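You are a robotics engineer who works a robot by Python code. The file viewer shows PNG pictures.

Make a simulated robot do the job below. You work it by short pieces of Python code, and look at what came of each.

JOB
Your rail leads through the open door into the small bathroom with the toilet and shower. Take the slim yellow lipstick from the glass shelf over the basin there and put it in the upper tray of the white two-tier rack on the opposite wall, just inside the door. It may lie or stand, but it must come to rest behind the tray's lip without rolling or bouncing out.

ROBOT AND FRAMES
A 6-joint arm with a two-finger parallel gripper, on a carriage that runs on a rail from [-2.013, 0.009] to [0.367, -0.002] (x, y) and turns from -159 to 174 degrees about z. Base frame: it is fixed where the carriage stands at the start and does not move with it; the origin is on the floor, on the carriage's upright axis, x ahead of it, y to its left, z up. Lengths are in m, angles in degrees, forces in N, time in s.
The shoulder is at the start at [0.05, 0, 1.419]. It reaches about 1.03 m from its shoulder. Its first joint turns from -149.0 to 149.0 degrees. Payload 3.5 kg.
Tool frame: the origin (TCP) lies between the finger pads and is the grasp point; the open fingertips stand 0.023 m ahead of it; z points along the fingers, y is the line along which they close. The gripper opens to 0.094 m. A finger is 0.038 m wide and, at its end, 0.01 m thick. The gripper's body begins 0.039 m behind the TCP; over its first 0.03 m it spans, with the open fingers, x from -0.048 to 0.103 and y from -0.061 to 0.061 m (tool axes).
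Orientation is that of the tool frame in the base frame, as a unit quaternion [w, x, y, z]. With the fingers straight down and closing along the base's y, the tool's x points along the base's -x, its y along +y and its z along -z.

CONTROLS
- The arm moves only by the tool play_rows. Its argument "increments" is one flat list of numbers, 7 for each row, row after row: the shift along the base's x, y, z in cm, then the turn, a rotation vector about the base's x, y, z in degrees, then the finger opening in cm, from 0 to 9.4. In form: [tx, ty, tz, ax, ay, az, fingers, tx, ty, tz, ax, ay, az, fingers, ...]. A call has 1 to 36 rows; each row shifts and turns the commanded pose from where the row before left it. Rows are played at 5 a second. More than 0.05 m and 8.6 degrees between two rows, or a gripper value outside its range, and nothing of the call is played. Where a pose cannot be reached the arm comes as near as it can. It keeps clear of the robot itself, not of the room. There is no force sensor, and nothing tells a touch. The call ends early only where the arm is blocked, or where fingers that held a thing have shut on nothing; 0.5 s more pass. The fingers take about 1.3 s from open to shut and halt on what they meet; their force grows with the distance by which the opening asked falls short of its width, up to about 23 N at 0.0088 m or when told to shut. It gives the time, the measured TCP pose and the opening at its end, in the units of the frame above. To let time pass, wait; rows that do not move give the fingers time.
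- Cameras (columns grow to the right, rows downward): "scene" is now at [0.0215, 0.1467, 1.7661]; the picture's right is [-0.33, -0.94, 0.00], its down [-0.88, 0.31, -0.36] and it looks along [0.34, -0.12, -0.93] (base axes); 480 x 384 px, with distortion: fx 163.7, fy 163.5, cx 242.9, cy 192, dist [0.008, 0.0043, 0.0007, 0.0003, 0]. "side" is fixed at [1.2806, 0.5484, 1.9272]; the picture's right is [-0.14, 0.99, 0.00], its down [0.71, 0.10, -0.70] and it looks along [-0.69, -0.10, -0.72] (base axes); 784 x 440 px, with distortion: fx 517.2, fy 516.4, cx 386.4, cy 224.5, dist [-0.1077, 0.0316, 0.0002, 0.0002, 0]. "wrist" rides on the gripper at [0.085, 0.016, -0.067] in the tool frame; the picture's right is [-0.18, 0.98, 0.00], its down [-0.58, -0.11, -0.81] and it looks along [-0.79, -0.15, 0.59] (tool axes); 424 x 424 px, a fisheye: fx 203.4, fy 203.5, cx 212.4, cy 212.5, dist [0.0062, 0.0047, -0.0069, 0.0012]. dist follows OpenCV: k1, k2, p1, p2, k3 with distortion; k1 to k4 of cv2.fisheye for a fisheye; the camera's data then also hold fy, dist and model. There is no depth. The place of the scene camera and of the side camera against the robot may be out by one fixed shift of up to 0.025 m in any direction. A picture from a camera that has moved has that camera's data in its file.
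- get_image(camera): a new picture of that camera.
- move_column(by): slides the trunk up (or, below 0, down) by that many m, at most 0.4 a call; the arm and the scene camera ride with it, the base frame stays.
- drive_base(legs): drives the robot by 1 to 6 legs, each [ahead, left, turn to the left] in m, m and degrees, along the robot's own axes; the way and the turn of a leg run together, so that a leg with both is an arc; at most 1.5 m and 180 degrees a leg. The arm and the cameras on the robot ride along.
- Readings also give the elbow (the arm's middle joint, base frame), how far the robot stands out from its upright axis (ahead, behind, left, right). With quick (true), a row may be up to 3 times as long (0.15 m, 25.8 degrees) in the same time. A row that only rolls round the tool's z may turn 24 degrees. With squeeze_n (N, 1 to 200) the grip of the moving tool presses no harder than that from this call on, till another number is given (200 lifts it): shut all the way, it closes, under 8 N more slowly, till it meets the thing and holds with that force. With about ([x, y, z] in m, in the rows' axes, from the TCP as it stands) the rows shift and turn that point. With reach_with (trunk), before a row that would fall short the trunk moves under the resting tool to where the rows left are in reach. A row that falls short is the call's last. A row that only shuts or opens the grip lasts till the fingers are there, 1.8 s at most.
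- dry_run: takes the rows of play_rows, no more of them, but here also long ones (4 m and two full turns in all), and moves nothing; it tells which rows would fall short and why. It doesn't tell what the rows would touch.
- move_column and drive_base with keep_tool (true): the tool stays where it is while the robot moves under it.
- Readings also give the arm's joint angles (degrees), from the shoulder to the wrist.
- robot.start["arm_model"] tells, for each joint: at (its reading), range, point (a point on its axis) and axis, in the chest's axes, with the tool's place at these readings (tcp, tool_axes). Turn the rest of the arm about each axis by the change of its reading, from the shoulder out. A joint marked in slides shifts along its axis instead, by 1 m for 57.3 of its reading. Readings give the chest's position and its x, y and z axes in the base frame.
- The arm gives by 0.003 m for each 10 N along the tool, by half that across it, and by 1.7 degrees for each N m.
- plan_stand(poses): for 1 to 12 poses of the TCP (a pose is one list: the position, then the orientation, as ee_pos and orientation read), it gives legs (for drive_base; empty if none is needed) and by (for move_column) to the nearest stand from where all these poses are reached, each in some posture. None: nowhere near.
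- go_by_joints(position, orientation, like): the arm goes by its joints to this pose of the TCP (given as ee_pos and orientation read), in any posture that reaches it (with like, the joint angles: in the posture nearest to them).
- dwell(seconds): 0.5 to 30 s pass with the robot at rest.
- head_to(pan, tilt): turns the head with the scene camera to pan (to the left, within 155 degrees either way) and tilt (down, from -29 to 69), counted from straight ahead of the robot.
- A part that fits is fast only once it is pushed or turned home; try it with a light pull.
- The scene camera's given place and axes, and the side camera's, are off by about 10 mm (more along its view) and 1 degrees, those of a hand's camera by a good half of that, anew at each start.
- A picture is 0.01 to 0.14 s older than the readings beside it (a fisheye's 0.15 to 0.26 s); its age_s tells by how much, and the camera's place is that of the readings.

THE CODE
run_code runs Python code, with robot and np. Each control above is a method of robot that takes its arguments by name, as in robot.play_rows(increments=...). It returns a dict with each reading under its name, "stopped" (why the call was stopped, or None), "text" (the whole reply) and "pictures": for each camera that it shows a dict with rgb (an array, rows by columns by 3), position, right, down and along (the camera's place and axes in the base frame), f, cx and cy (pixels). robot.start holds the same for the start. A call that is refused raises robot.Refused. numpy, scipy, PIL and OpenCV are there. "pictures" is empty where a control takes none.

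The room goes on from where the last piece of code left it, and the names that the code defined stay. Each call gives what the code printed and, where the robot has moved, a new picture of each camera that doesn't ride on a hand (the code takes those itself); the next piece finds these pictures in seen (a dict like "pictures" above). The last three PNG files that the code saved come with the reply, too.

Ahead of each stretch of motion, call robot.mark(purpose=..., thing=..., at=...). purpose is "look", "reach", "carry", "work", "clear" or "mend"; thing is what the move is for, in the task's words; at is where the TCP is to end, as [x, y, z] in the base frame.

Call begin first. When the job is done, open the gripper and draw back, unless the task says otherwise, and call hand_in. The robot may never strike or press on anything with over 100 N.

Request:
begin()

```text
The code runs in /workdir/runs/start0.
clock: 0.0
ee_pos: [0.2505, 0.4275, 1.2478]
orientation: [0.001, 0.0, 1.0, 0.0]
width: 0.0941
joint angles: [-64.8, 0.0, 2.0, 2.1, 0.0, -90.0, 64.8]
elbow: [0.2103, 0.3373, 1.4177]
trunk travel left (down, up): [-0.944, 0.026]
robot x, y, heading: [-0.0025, -0.0017, -0.0]
stands out: [0.578, 2.223, 0.488, 0.218]
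chest position: [0.0012, 0.0009, 1.4191]
chest axes: [[1.0, 0.0, 0.0], [0.0, 1.0, 0.0], [0.0, 0.0, 1.0]]
head pan, tilt: [-19.3, 68.8]
at 0 s; pictures: scene, side
```

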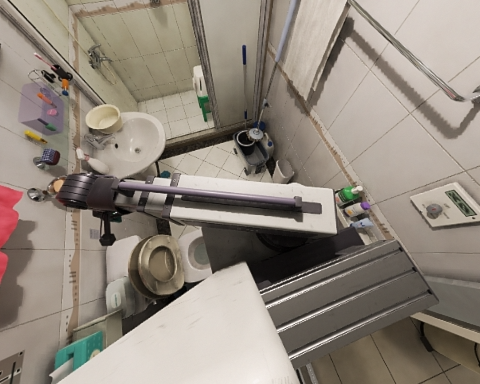

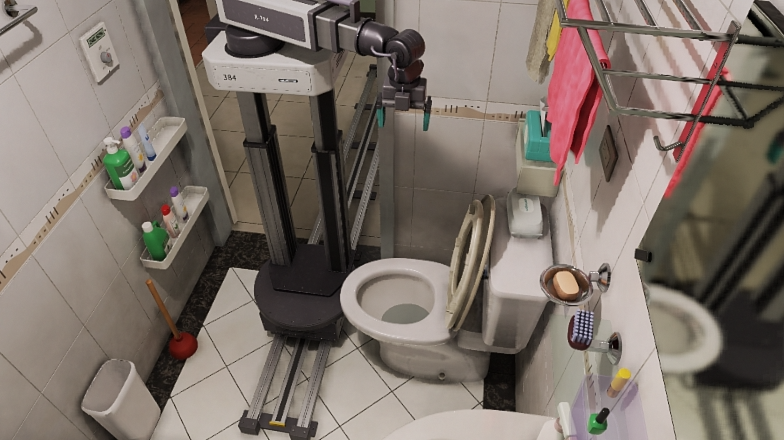

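```python
import cv2, json
from PIL import Image
s=robot.start
print({k:v for k,v in s.items() if k not in('pictures',)})
for k,p in s['pictures'].items():
    print(k,{a:b for a,b in p.items() if a!='rgb'})
def save(p,name,scale=2,crop=None):
    im=Image.fromarray(np.asarray(p['rgb']).astype(np.uint8))
    if crop: im=im.crop(crop)
    im=im.resize((int(im.width*scale),int(im.height*scale)),Image.LANCZOS); im.save(name)
save(s['pictures']['scene'],'a.png',3)
save(s['pictures']['side'],'b.png',2)
w=robot.get_image(camera='wrist')
print({a:b for a,b in w['pictures']['wrist'].items() if a!='rgb'})
save(w['pictures']['wrist'],'c.png',2)
```

```text
{'stopped': None, 'text': 'clock: 0.0\nee_pos: [0.2505, 0.4275, 1.2478]\norientation: [0.001, 0.0, 1.0, 0.0]\nwidth: 0.0941\njoint angles: [-64.8, 0.0, 2.0, 2.1, 0.0, -90.0, 64.8]\nelbow: [0.2103, 0.3373, 1.4177]\ntrunk travel left (down, up): [-0.944, 0.026]\nrobot x, y, heading: [-0.0025, -0.0017, -0.0]\nstands out: [0.578, 2.223, 0.488, 0.218]\nchest position: [0.0012, 0.0009, 1.4191]\nchest axes: [[1.0, 0.0, 0.0], [0.0, 1.0, 0.0], [0.0, 0.0, 1.0]]\nhead pan, tilt: [-19.3, 68.8]', 'clock': 0.0, 'ee_pos': [0.2505, 0.4275, 1.2478], 'orientation': [0.001, 0.0, 1.0, 0.0], 'width': 0.0941, 'joint angles': [-64.8, 0.0, 2.0, 2.1, 0.0, -90.0, 64.8], 'elbow': [0.2103, 0.3373, 1.4177], 'trunk travel left (down, up)': [-0.944, 0.026], 'robot x, y, heading': [-0.0025, -0.0017, -0.0], 'stands out': [0.578, 2.223, 0.488, 0.218], 'chest position': [0.0012, 0.0009, 1.4191], 'chest axes': [[1.0, 0.0, 0.0], [0.0, 1.0, 0.0], [0.0, 0.0, 1.0]], 'head pan, tilt': [-19.3, 68.8], 'arm_model': {'at': [-64.79, 0.0, 2.05, 2.05, 0.0, -90.0, 64.79], 'range': [[-147.0, 147.0], [0.0, 0.0], [0.0, 14.0], [0.0, 14.0], [-164.0, 164.0], [-115.0, 115.0], [-172.0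, 172.0]], 'point': [[0.05, 0.0, -0.11], [0.05, 0.0, 0.0], [0.1845, 0.2857, 0.0], [0.2083, 0.3362, 0.0], [0.2083, 0.3362, 0.0], [0.2509, 0.4266, 0.0], [0.2509, 0.4266, -0.065]], 'axis': [[0.0, 0.0, -1.0], [0.0, 0.0, 0.0], [0.426, 0.9047, 0.0], [0.426, 0.9047, 0.0], [0.426, 0.9047, 0.0], [0.9047, -0.426, 0.0], [0.0, -0.0001, -1.0]], 'slides': [False, False, True, True, False, False, False], 'tcp': [0.2509, 0.4266, -0.172], 'tool_axes': [[-1.0, 0.0, 0.0], [0.0, 1.0, -0.0001], [0.0, -0.0001, -1.0]]}}
scene {'position': array([0.0215, 0.1467, 1.7661]), 'right': array([-0.3297, -0.9441,  0.    ]), 'down': array([-0.8799,  0.3073, -0.3624]), 'along': array([ 0.3421, -0.1195, -0.932 ]), 'f': 163.7, 'cx': 242.9, 'cy': 192.0, 'fy': 163.5, 'dist': array([0.008 , 0.0043, 0.0007, 0.0003, 0.    ]), 'model': 'radial', 'age_s': 0.032}
wrist {'position': array([0.166 , 0.4428, 1.3141]), 'right': array([ 1.840e-01,  9.829e-01, -1.000e-04]), 'down': array([ 0.5809, -0.1087,  0.8067]), 'along': array([ 0.7929, -0.1485, -0.5909]), 'f': 203.4, 'cx': 212.4, 'cy': 212.5, 'fy': 203.5, 'dist': array([ 0.0062,  0.0047, -0.0069,  0.0012]), 'model': 'fisheye', 'age_s': 0.188}
side {'position': array([1.2806, 0.5484, 1.9272]), 'right': array([-0.1436,  0.9896,  0.    ]), 'down': array([ 0.7087,  0.1029, -0.698 ]), 'along': array([-0.6908, -0.1003, -0.7161]), 'f': 517.2, 'cx': 386.4, 'cy': 224.5, 'fy': 516.4, 'dist': array([-0.1077,  0.0316,  0.0002,  0.0002,  0.    ]), 'model': 'radial', 'age_s': 0.022}
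{'position': array([0.166 , 0.4428, 1.3141]), 'right': array([ 1.840e-01,  9.829e-01, -1.000e-04]), 'down': array([ 0.5809, -0.1087,  0.8067]), 'along': array([ 0.7929, -0.1485, -0.5909]), 'f': 203.4, 'cx': 212.4, 'cy': 212.5, 'fy': 203.5, 'dist': array([ 0.0062,  0.0047, -0.0069,  0.0012]), 'model': 'fisheye', 'age_s': 0.188}
at 0 s; pictures: a.png, b.png, c.png
```

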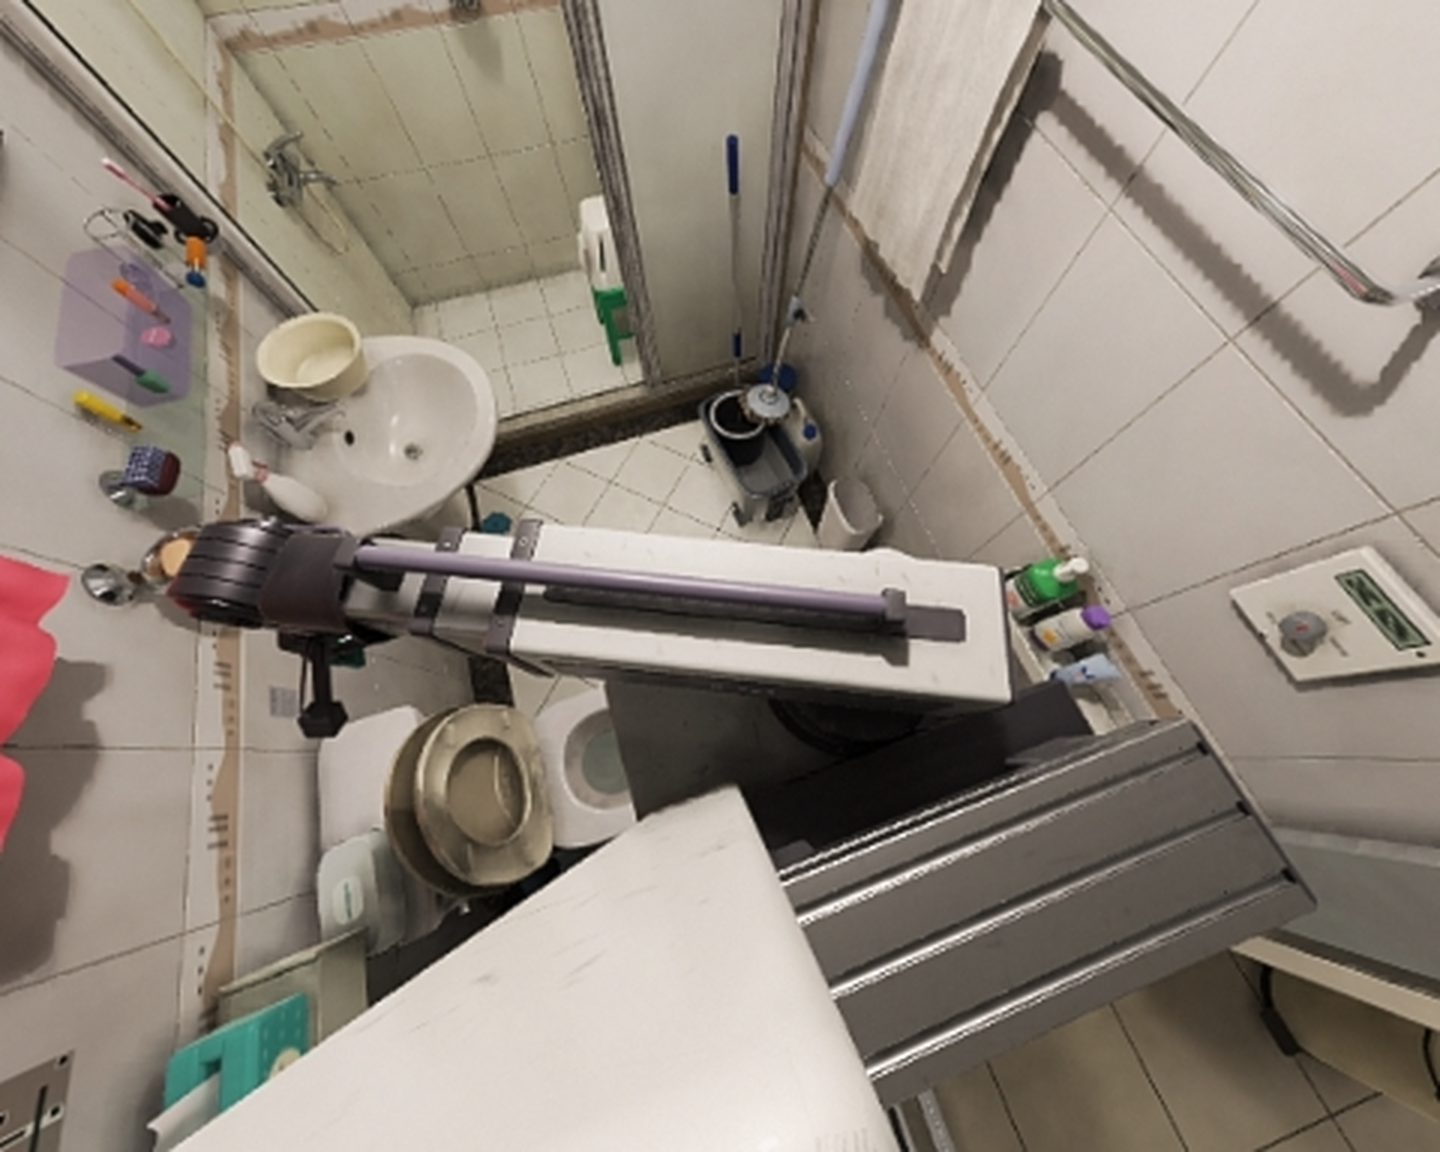

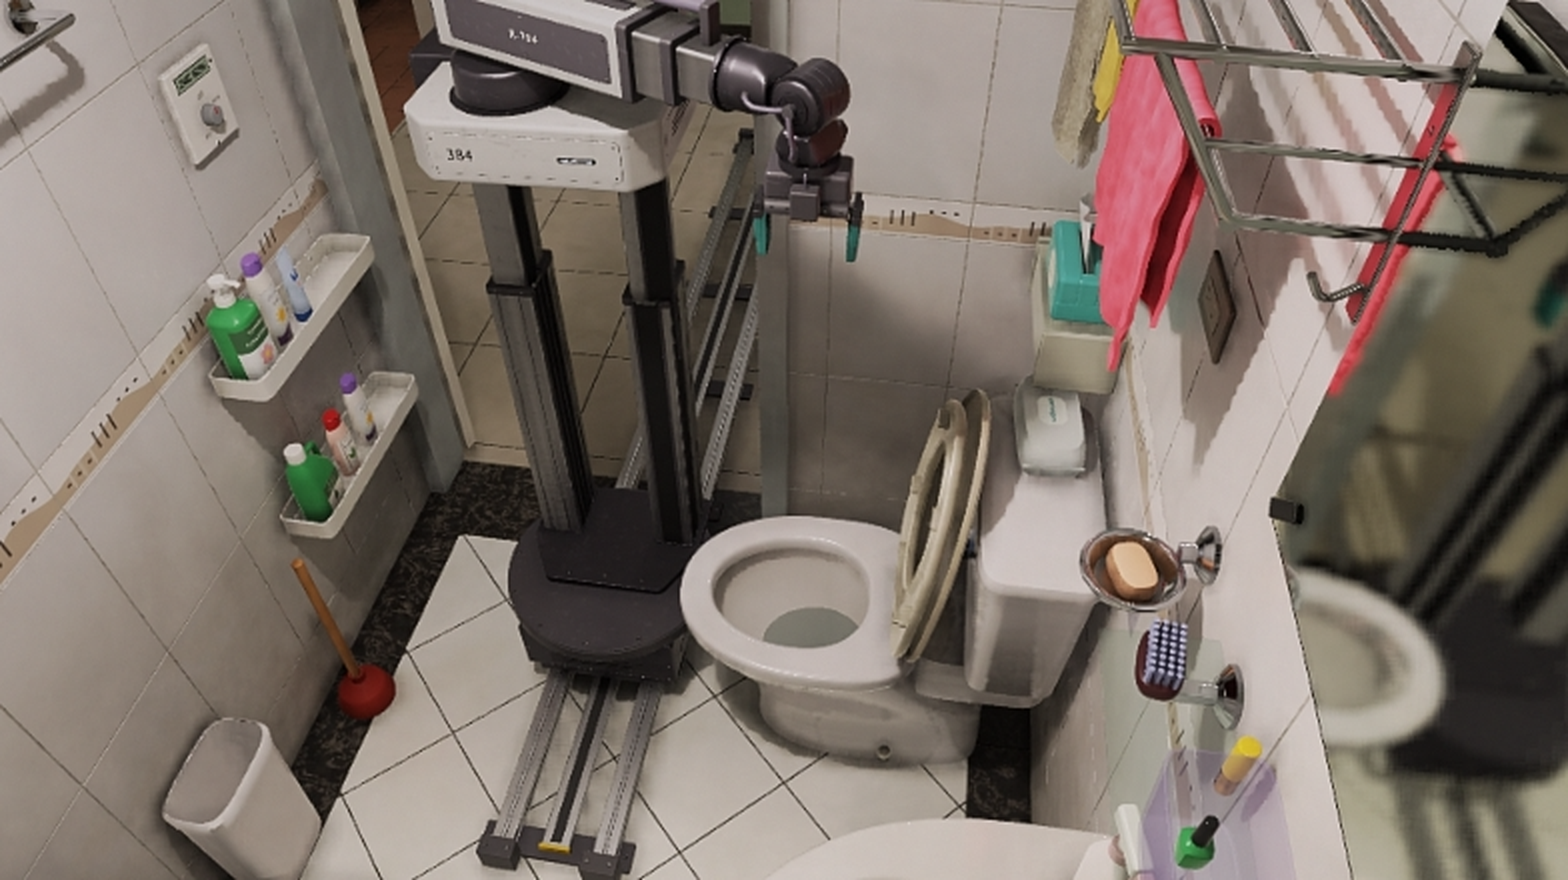

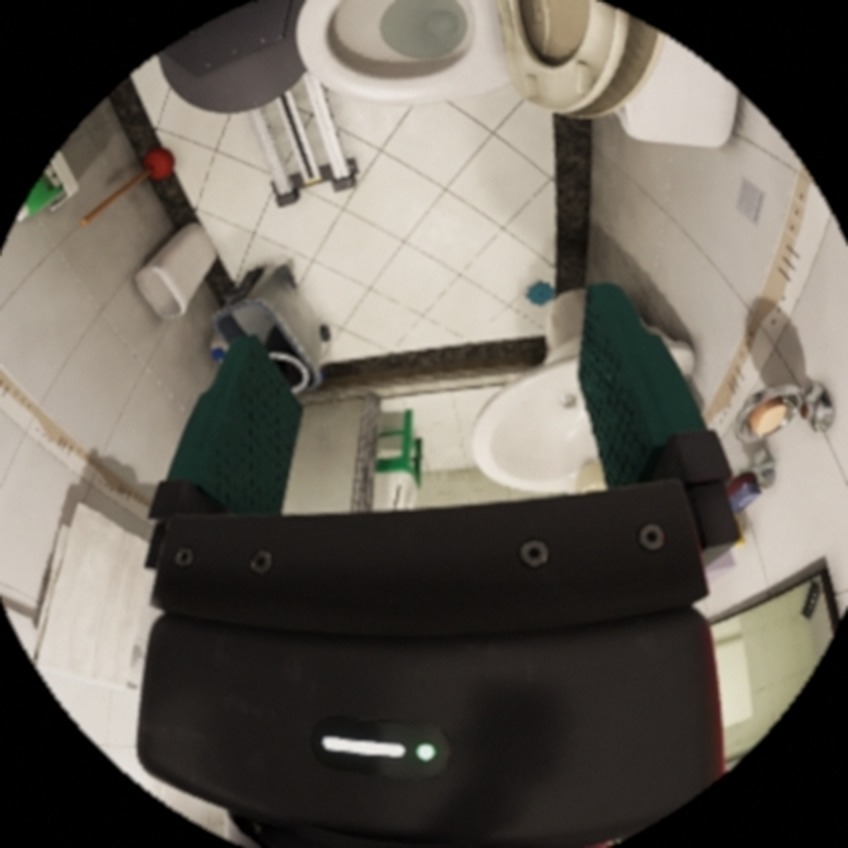

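```python
from scipy.spatial.transform import Rotation as Rot
def K(p): return np.array([[p['f'],0,p['cx']],[0,p['fy'],p['cy']],[0,0,1.]])
def Rm(p): return np.array([p['right'],p['down'],p['along']],float).T
def ray(p,uv):
    a=np.array(uv,float).reshape(1,1,2)
    if p['model']=='fisheye':
        x=(uv[0]-p['cx'])/p['f'];y=(uv[1]-p['cy'])/p['fy'];td=np.hypot(x,y);t=td;k=p['dist']
        for _ in range(30): t=td/(1+k[0]*t**2+k[1]*t**4+k[2]*t**6+k[3]*t**8)
        d=np.array([np.sin(t)*x/td,np.sin(t)*y/td,np.cos(t)])
    else:
        n=cv2.undistortPointsIter(a,K(p),np.array(p['dist'],float),None,None,(3,100,1e-9)).ravel(); d=np.array([n[0],n[1],1.])
    d=Rm(p)@d; return np.array(p['position'],float),d/np.linalg.norm(d)
def proj(p,X):
    X=np.atleast_2d(np.array(X,float)); c=(X-p['position'])@Rm(p)
    if p['model']=='fisheye':
        r=np.hypot(c[:,0],c[:,1]);t=np.arctan2(r,c[:,2]);k=p['dist'];td=t*(1+k[0]*t**2+k[1]*t**4+k[2]*t**6+k[3]*t**8)
        return np.c_[p['f']*td*c[:,0]/r+p['cx'],p['fy']*td*c[:,1]/r+p['cy']]
    return cv2.projectPoints(c,np.zeros(3),np.zeros(3),K(p),np.array(p['dist'],float))[0].reshape(-1,2)
def tri(*obs):
    A=np.zeros((3,3));b=np.zeros(3);rs=[ray(p,uv) for p,uv in obs]
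    for o,d in rs: M=np.eye(3)-np.outer(d,d);A+=M;b+=M@o
    X=np.linalg.solve(A,b); return X.round(4),[round(float(np.linalg.norm(np.cross(X-o,d))),4) for o,d in rs]
def onplane(p,uv,ax,v):
    o,d=ray(p,uv); return (o+d*(v-o[ax])/d[ax]).round(4)
def zoom(p,name,box,sc,pts=None,step=10):
    im=np.asarray(p['rgb']).astype(np.uint8)[box[1]:box[3],box[0]:box[2]]
    im=cv2.resize(im,None,fx=sc,fy=sc,interpolation=cv2.INTER_CUBIC).copy()
    for x in range((box[0]//step+1)*step,box[2],step):
        X=int((x-box[0]+.5)*sc); cv2.line(im,(X,0),(X,8),(255,0,0),1); cv2.putText(im,str(x),(X-12,20),0,.38,(255,0,0),1)
    for y in range((box[1]//step+1)*step,box[3],step):
        Y=int((y-box[1]+.5)*sc); cv2.line(im,(0,Y),(8,Y),(255,0,0),1); cv2.putText(im,str(y),(10,Y+4),0,.38,(255,0,0),1)
    if pts is not None:
        for u,v in pts: cv2.circle(im,(int((u-box[0]+.5)*sc),int((v-box[1]+.5)*sc)),3,(0,0,255),-1)
    Image.fromarray(im).save(name)
sc0=s['pictures']['scene'];sd0=s['pictures']['side'];w0=w['pictures']['wrist']
zoom(sc0,'a.png',(0,40,110,210),7)
zoom(sd0,'b.png',(520,250,690,440),6)
zoom(sd0,'c.png',(80,90,230,290),6)
```

```text
at 0 s; pictures: a.png, b.png, c.png
```

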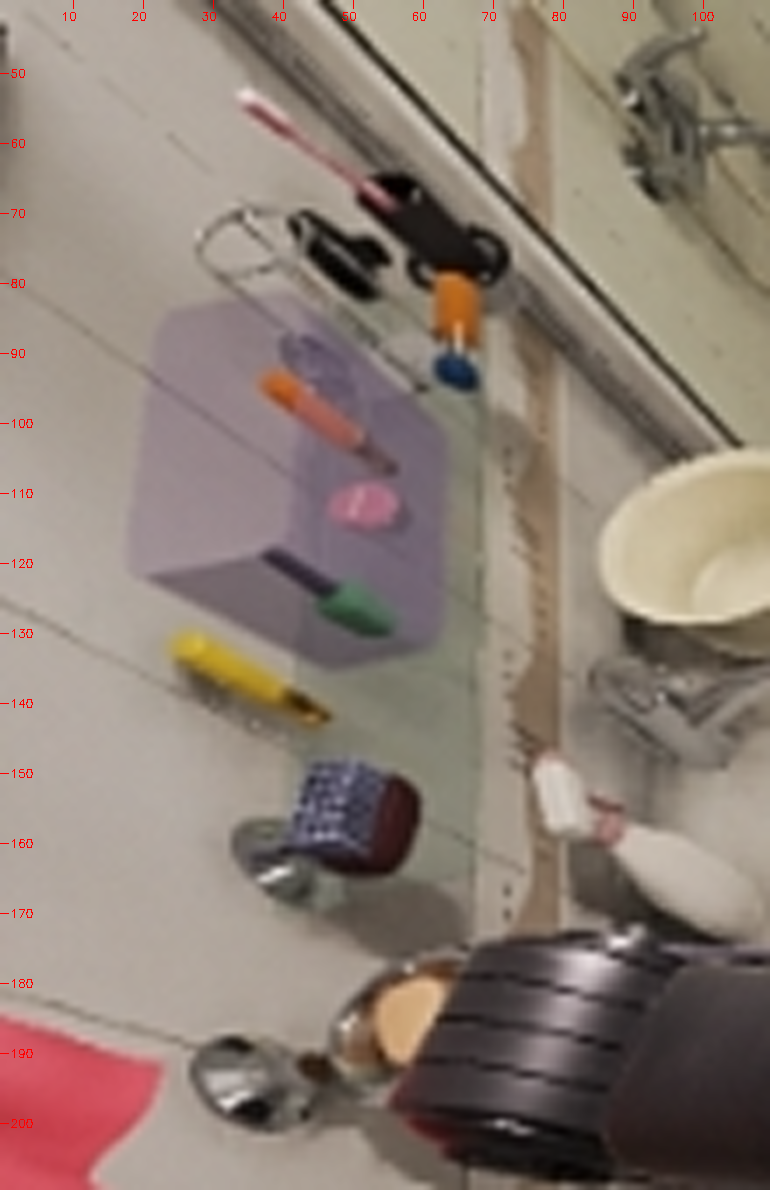

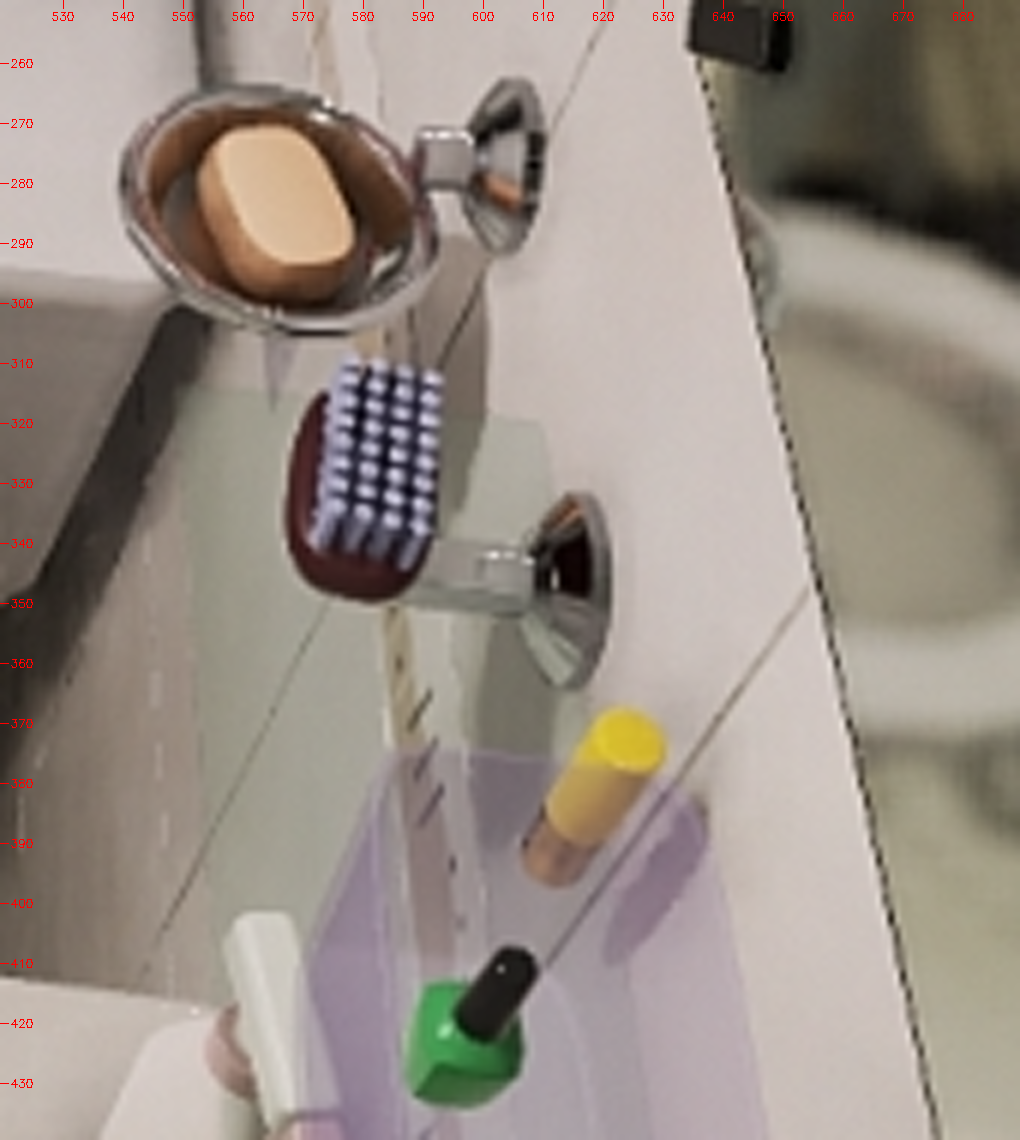

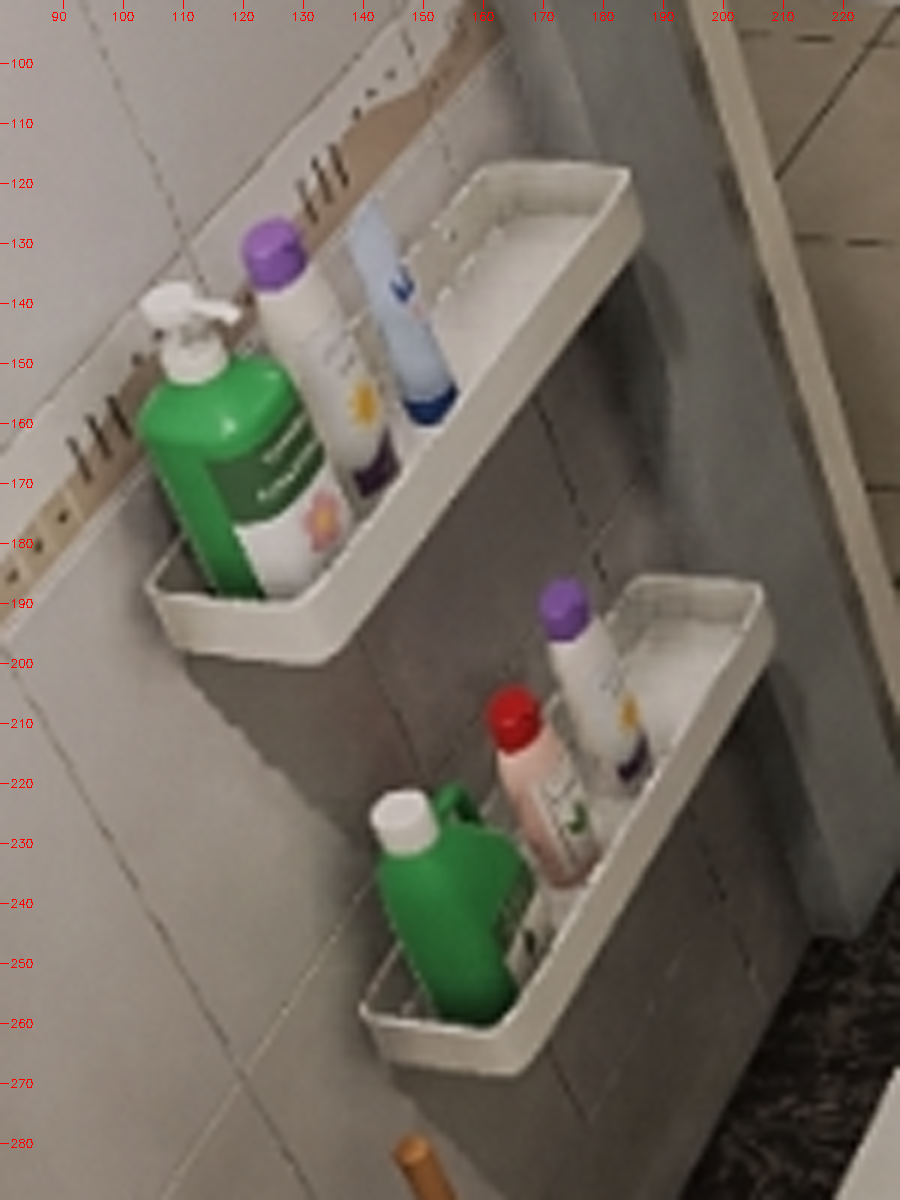

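```python
print('lip top',tri((sc0,(26.5,132.3)),(sd0,(624.3,372.5))))
print('lip base',tri((sc0,(44.7,141.8)),(sd0,(612,392.5))))
print('polish top',tri((sc0,(38,119)),(sd0,(605.5,409.5))))
print('soap knob',tri((sc0,(34,194)),(sd0,(606,277))))
print('shelf knob',tri((sc0,(38.5,162.5)),(sd0,(616,348))))
print('brush',tri((sc0,(48,154)),(sd0,(584,324))))
print('soap',tri((sc0,(58.5,185)),(sd0,(566,281.5)),(w0,(384.5,209))))
print('shelf corner',tri((sc0,(67.5,167.5)),(sd0,(550,314))))
zoom(sc0,'a.png',(320,170,400,250),12)
zoom(w0,'b.png',(334,170,424,320),7)
zoom(w0,'c.png',(0,50,120,170),8)
```

```text
lip top (array([0.8266, 0.8796, 1.1675]), [0.0021, 0.0021])
lip base (array([0.8295, 0.8798, 1.1005]), [0.0013, 0.0013])
polish top (array([0.8955, 0.8403, 1.1669]), [0.0027, 0.0027])
soap knob (array([0.558 , 0.9102, 1.0909]), [0.0023, 0.0023])
shelf knob (array([0.7265, 0.9087, 1.0868]), [0.0041, 0.0041])
brush (array([0.7156, 0.8312, 1.1321]), [0.0017, 0.0017])
soap (array([0.5716, 0.8293, 1.0743]), [0.01, 0.0027, 0.0094])
shelf corner (array([0.6607, 0.7896, 1.0822]), [0.0045, 0.0045])
at 0 s; pictures: a.png, b.png, c.png
```

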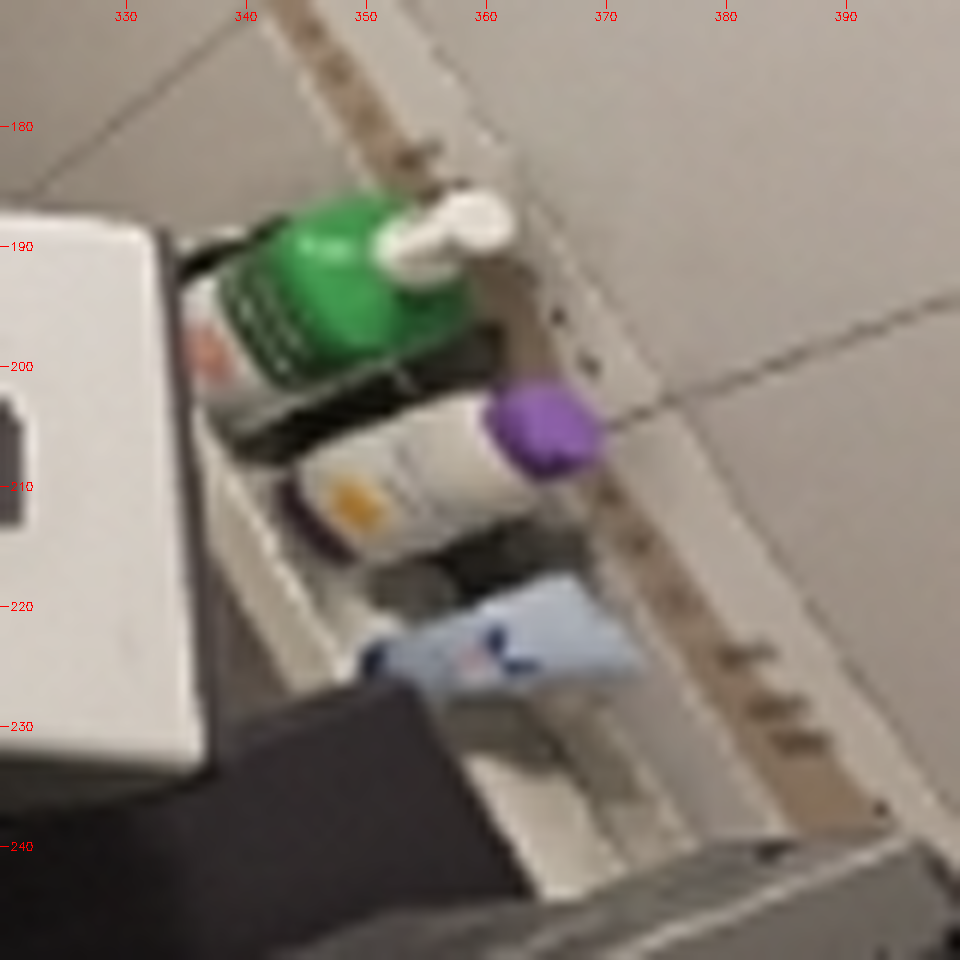

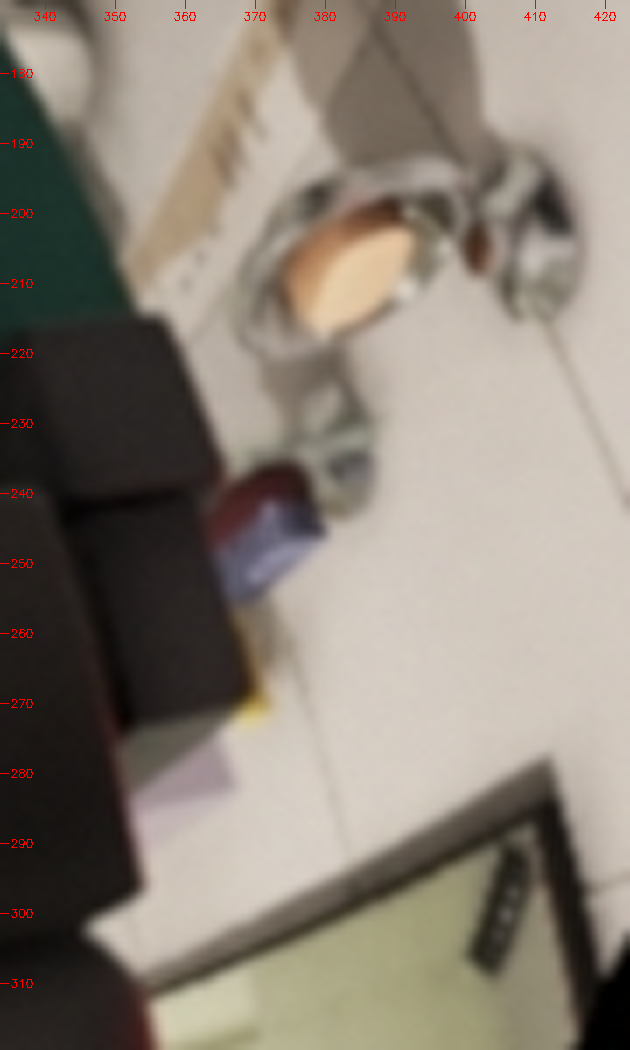

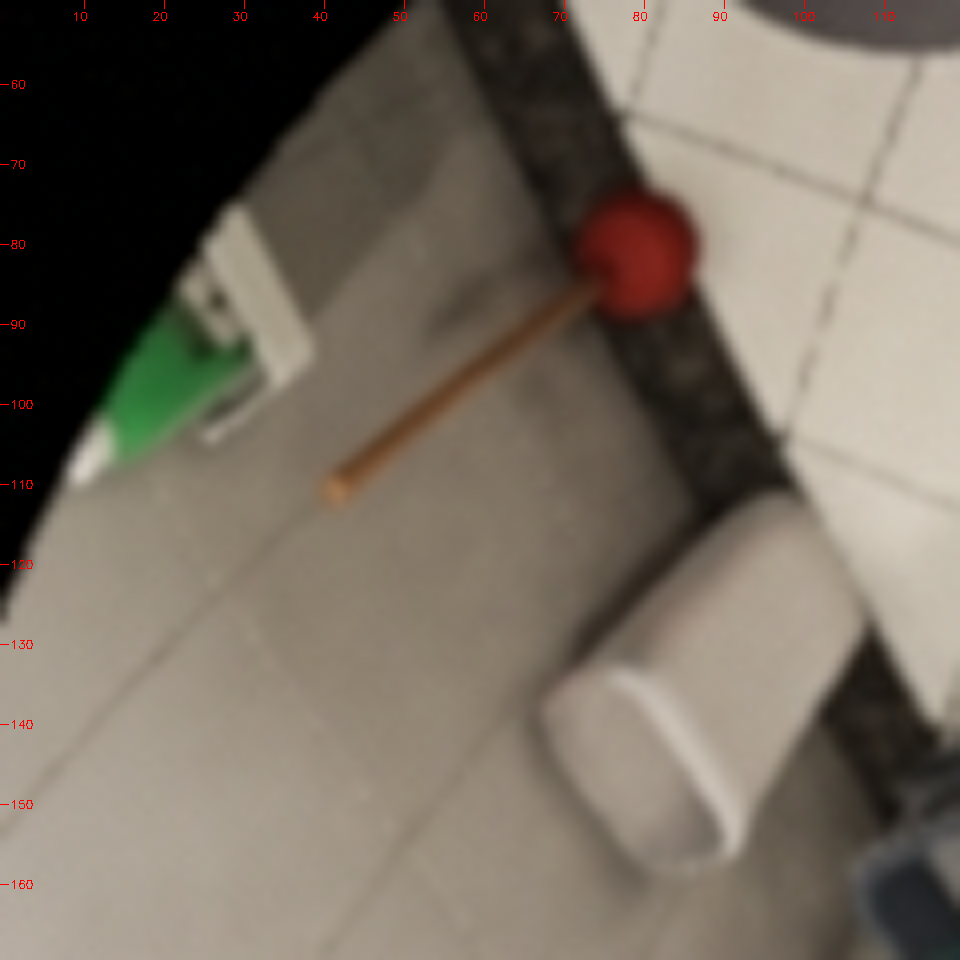

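```python
print('purple cap',tri((sc0,(366,205)),(sd0,(124.5,129.5))))
print('pump',tri((sc0,(359.5,188)),(sd0,(107.5,139))))
print('tube top a',tri((sc0,(367,217.5)),(sd0,(137.5,128))))
print('tube top b',tri((sc0,(373,225)),(sd0,(142,122.5))))
print('plunger top',tri((w0,(41.5,110.5)),(sd0,(148.5,281))))
print('lower corner wall',tri((w0,(25.5,104.3)),(sd0,(139.5,258))))
print('mirror corner',tri((w0,(412,283)),(sd0,(635,257))))
print('soap knob',tri((w0,(411,203)),(sd0,(606,277))),tri((w0,(411,203)),(sc0,(34,194))))
print('shelf knob',tri((w0,(382,233)),(sd0,(616,348))))
print('lip top',tri((w0,(370,271)),(sd0,(624.3,372.5))))
print('box top corner',tri((sc0,(18,121)),(sd0,(637,381))),tri((w0,(367,282)),(sd0,(637,381))))
print('box top corner front',tri((sc0,(41,116.5)),(sd0,(585,374.5))))
for z in (0.84,0.86,0.88,0.9):
    print(z,[onplane(sd0,uv,2,z) for uv in [(161,116.5),(185,118),(130,190),(103,188)]])
for z in (1.1,1.19,1.2,1.21):
    print(z,[onplane(sc0,uv,2,z) for uv in [(18,121),(41,116.5),(47,135.5),(62,131),(63.5,101),(41,81.5),(23,84)]])
    print(z,[onplane(sd0,uv,2,z) for uv in [(637,381),(585,374.5),(571,408),(550,314),(610,320),(555,410)]])
# the tool in the fixed cameras
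T=np.array(s['ee_pos'])
pts=np.array([T+[0,y,-0.023] for y in(-.052,.052)]+[T])
zoom(sd0,'a.png',(350,20,460,150),8,proj(sd0,pts))
```

```text
purple cap (array([ 0.0424, -0.509 ,  0.968 ]), [0.0074, 0.0074])
pump (array([ 0.1291, -0.5113,  0.9927]), [0.0067, 0.0067])
tube top a (array([-0.0148, -0.5037,  0.9337]), [0.0072, 0.0072])
tube top b (array([-0.0576, -0.5128,  0.9269]), [0.0086, 0.0086])
plunger top (array([ 0.2577, -0.4982,  0.4419]), [0.0076, 0.0076])
lower corner wall (array([ 0.1658, -0.5765,  0.4521]), [0.0061, 0.0061])
mirror corner (array([0.648 , 0.8984, 1.2625]), [0.0066, 0.0066])
soap knob (array([0.5426, 0.918 , 1.0743]), [0.0031, 0.0031]) (array([0.587 , 0.9667, 1.0494]), [0.0072, 0.0072])
shelf knob (array([0.7158, 0.9132, 1.066 ]), [0.0001, 0.0001])
lip top (array([0.821 , 0.8826, 1.156 ]), [0.0002, 0.0002])
box top corner (array([0.8602, 0.881 , 1.1999]), [0.0003, 0.0003]) (array([0.8557, 0.883 , 1.1878]), [0.0039, 0.0039])
box top corner front (array([0.86  , 0.7975, 1.2004]), [0.0023, 0.0023])
0.84 [array([-0.2141, -0.5356,  0.84  ]), array([-0.2153, -0.4365,  0.84  ]), array([ 0.1964, -0.4464,  0.84  ]), array([ 0.1996, -0.5437,  0.84  ])]
0.86 [array([-0.1866, -0.5156,  0.86  ]), array([-0.1878, -0.4184,  0.86  ]), array([ 0.2163, -0.4281,  0.86  ]), array([ 0.2195, -0.5236,  0.86  ])]
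0.88 [array([-0.1591, -0.4957,  0.88  ]), array([-0.1602, -0.4003,  0.88  ]), array([ 0.2363, -0.4098,  0.88  ]), array([ 0.2394, -0.5035,  0.88  ])]
0.9 [array([-0.1316, -0.4757,  0.9   ]), array([-0.1327, -0.3822,  0.9   ]), array([ 0.2562, -0.3915,  0.9   ]), array([ 0.2592, -0.4834,  0.9   ])]
1.1 [array([1.0081, 1.0101, 1.1   ]), array([1.0078, 0.9093, 1.1   ]), array([0.8679, 0.8745, 1.1   ]), array([0.8756, 0.8088, 1.1   ]), array([1.0909, 0.8074, 1.1   ]), array([1.2867, 0.9257, 1.1   ]), array([1.2908, 1.0134, 1.1   ])]
1.1 [array([0.8023, 0.9271, 1.1   ]), array([0.8003, 0.8346, 1.1   ]), array([0.8675, 0.804 , 1.1   ]), array([0.6767, 0.7803, 1.1   ]), array([0.6757, 0.8966, 1.1   ]), array([0.8744, 0.7764, 1.1   ])]
1.19 [array([0.8748, 0.8935, 1.19  ]), array([0.8746, 0.8063, 1.19  ]), array([0.7535, 0.7762, 1.19  ]), array([0.7602, 0.7193, 1.19  ]), array([0.9464, 0.7181, 1.19  ]), array([1.1158, 0.8204, 1.19  ]), array([1.1193, 0.8963, 1.19  ])]
1.19 [array([0.8543, 0.8859, 1.19  ]), array([0.8526, 0.8035, 1.19  ]), array([0.9124, 0.7762, 1.19  ]), array([0.7424, 0.755 , 1.19  ]), array([0.7415, 0.8587, 1.19  ]), array([0.9186, 0.7516, 1.19  ])]
1.2 [array([0.86  , 0.8805, 1.2   ]), array([0.8597, 0.7948, 1.2   ]), array([0.7408, 0.7652, 1.2   ]), array([0.7474, 0.7094, 1.2   ]), array([0.9303, 0.7082, 1.2   ]), array([1.0968, 0.8087, 1.2   ]), array([1.1003, 0.8833, 1.2   ])]
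1.2 [array([0.8601, 0.8813, 1.2   ]), array([0.8584, 0.8   , 1.2   ]), array([0.9174, 0.7731, 1.2   ]), array([0.7497, 0.7522, 1.2   ]), array([0.7488, 0.8545, 1.2   ]), array([0.9235, 0.7488, 1.2   ])]
1.21 [array([0.8452, 0.8675, 1.21  ]), array([0.8449, 0.7834, 1.21  ]), array([0.7281, 0.7543, 1.21  ]), array([0.7346, 0.6994, 1.21  ]), array([0.9143, 0.6983, 1.21  ]), array([1.0778, 0.797 , 1.21  ]), array([1.0812, 0.8703, 1.21  ])]
1.21 [array([0.8659, 0.8767, 1.21  ]), array([0.8642, 0.7965, 1.21  ]), array([0.9224, 0.77  , 1.21  ]), array([0.757 , 0.7494, 1.21  ]), array([0.7562, 0.8503, 1.21  ]), array([0.9284, 0.7461, 1.21  ])]
at 0 s; pictures: a.png
```

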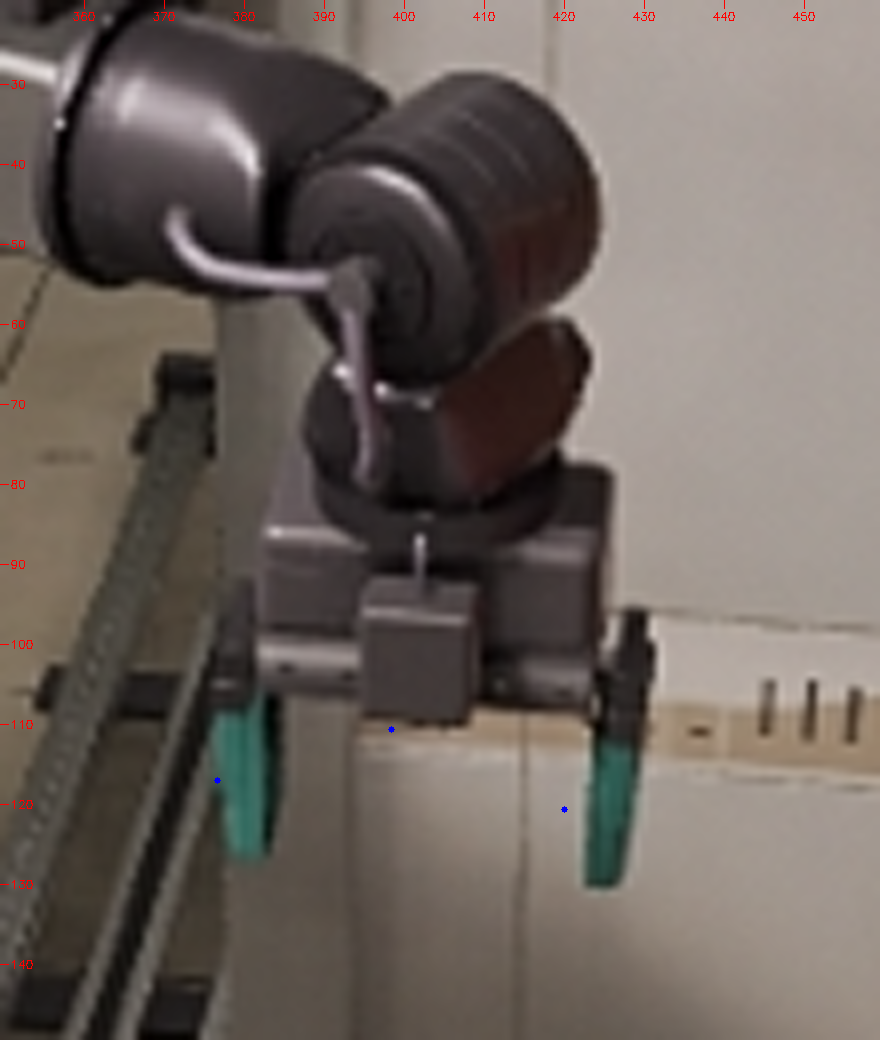

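```python
def q2R(q): return Rot.from_quat([q[1],q[2],q[3],q[0]])
def R2q(R): q=R.as_quat(); return [float(q[3]),float(q[0]),float(q[1]),float(q[2])]
def toolR(yaw,pitch,roll=0):
    a,p=np.radians([yaw,pitch])
    z=np.array([np.cos(a)*np.cos(p),np.sin(a)*np.cos(p),-np.sin(p)])
    x=np.array([np.cos(a)*np.sin(p),np.sin(a)*np.sin(p),np.cos(p)])  # camera side up
    return Rot.from_matrix(np.c_[x,np.cross(z,x),z])*Rot.from_euler('z',roll,degrees=True)
R0=q2R(s['orientation'])
print(robot.dry_run(increments=[0,0,-4,0,0,0,9.4]*8)['text'])
Rg=toolR(45,30)
print(np.degrees((Rg*R0.inv()).as_rotvec()),np.degrees((Rg*R0.inv()).magnitude()))
print(robot.plan_stand(poses=[[0.82,0.87,1.15]+R2q(Rg)])['text'])
print(robot.plan_stand(poses=[[-0.13,-0.48,0.86]+R2q(toolR(-135,45))])['text'])
print(robot.plan_stand(poses=[[-0.13,-0.48,1.12]+R2q(toolR(-135,45)),[0.82,0.87,1.15]+R2q(Rg)])['text'])
def avg(cam,n=6):
    ps=[robot.get_image(camera=cam)['pictures'][cam] for _ in range(n)]
    p=dict(ps[-1]); p['rgb']=np.mean([np.asarray(q['rgb'],float) for q in ps],0).round().astype(np.uint8); return p
sd0=avg('side');sc0=avg('scene');w0=avg('wrist')
zoom(sd0,'a.png',(0,0,392,220),4,step=20)
zoom(sd0,'b.png',(392,0,784,220),4,step=20)
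zoom(w0,'c.png',(0,0,424,424),3,step=20)
```

```text
would fall short: row 1, 2, 3, 4, 5, 6, 7, 8 (row 1: the arm can't take that pose from this posture; short by 0.039 m and 0.0 degrees; no clear posture reaches the last pose from here; with reach_with the robot looks for a place from which the rows are in reach)
[  69.30361281   28.70649635 -119.7606434 ] 141.31406649522378
legs: None
by: None
legs: None
by: None
legs: None
by: None
at 0 s; pictures: scene, side, a.png, b.png, c.png
```

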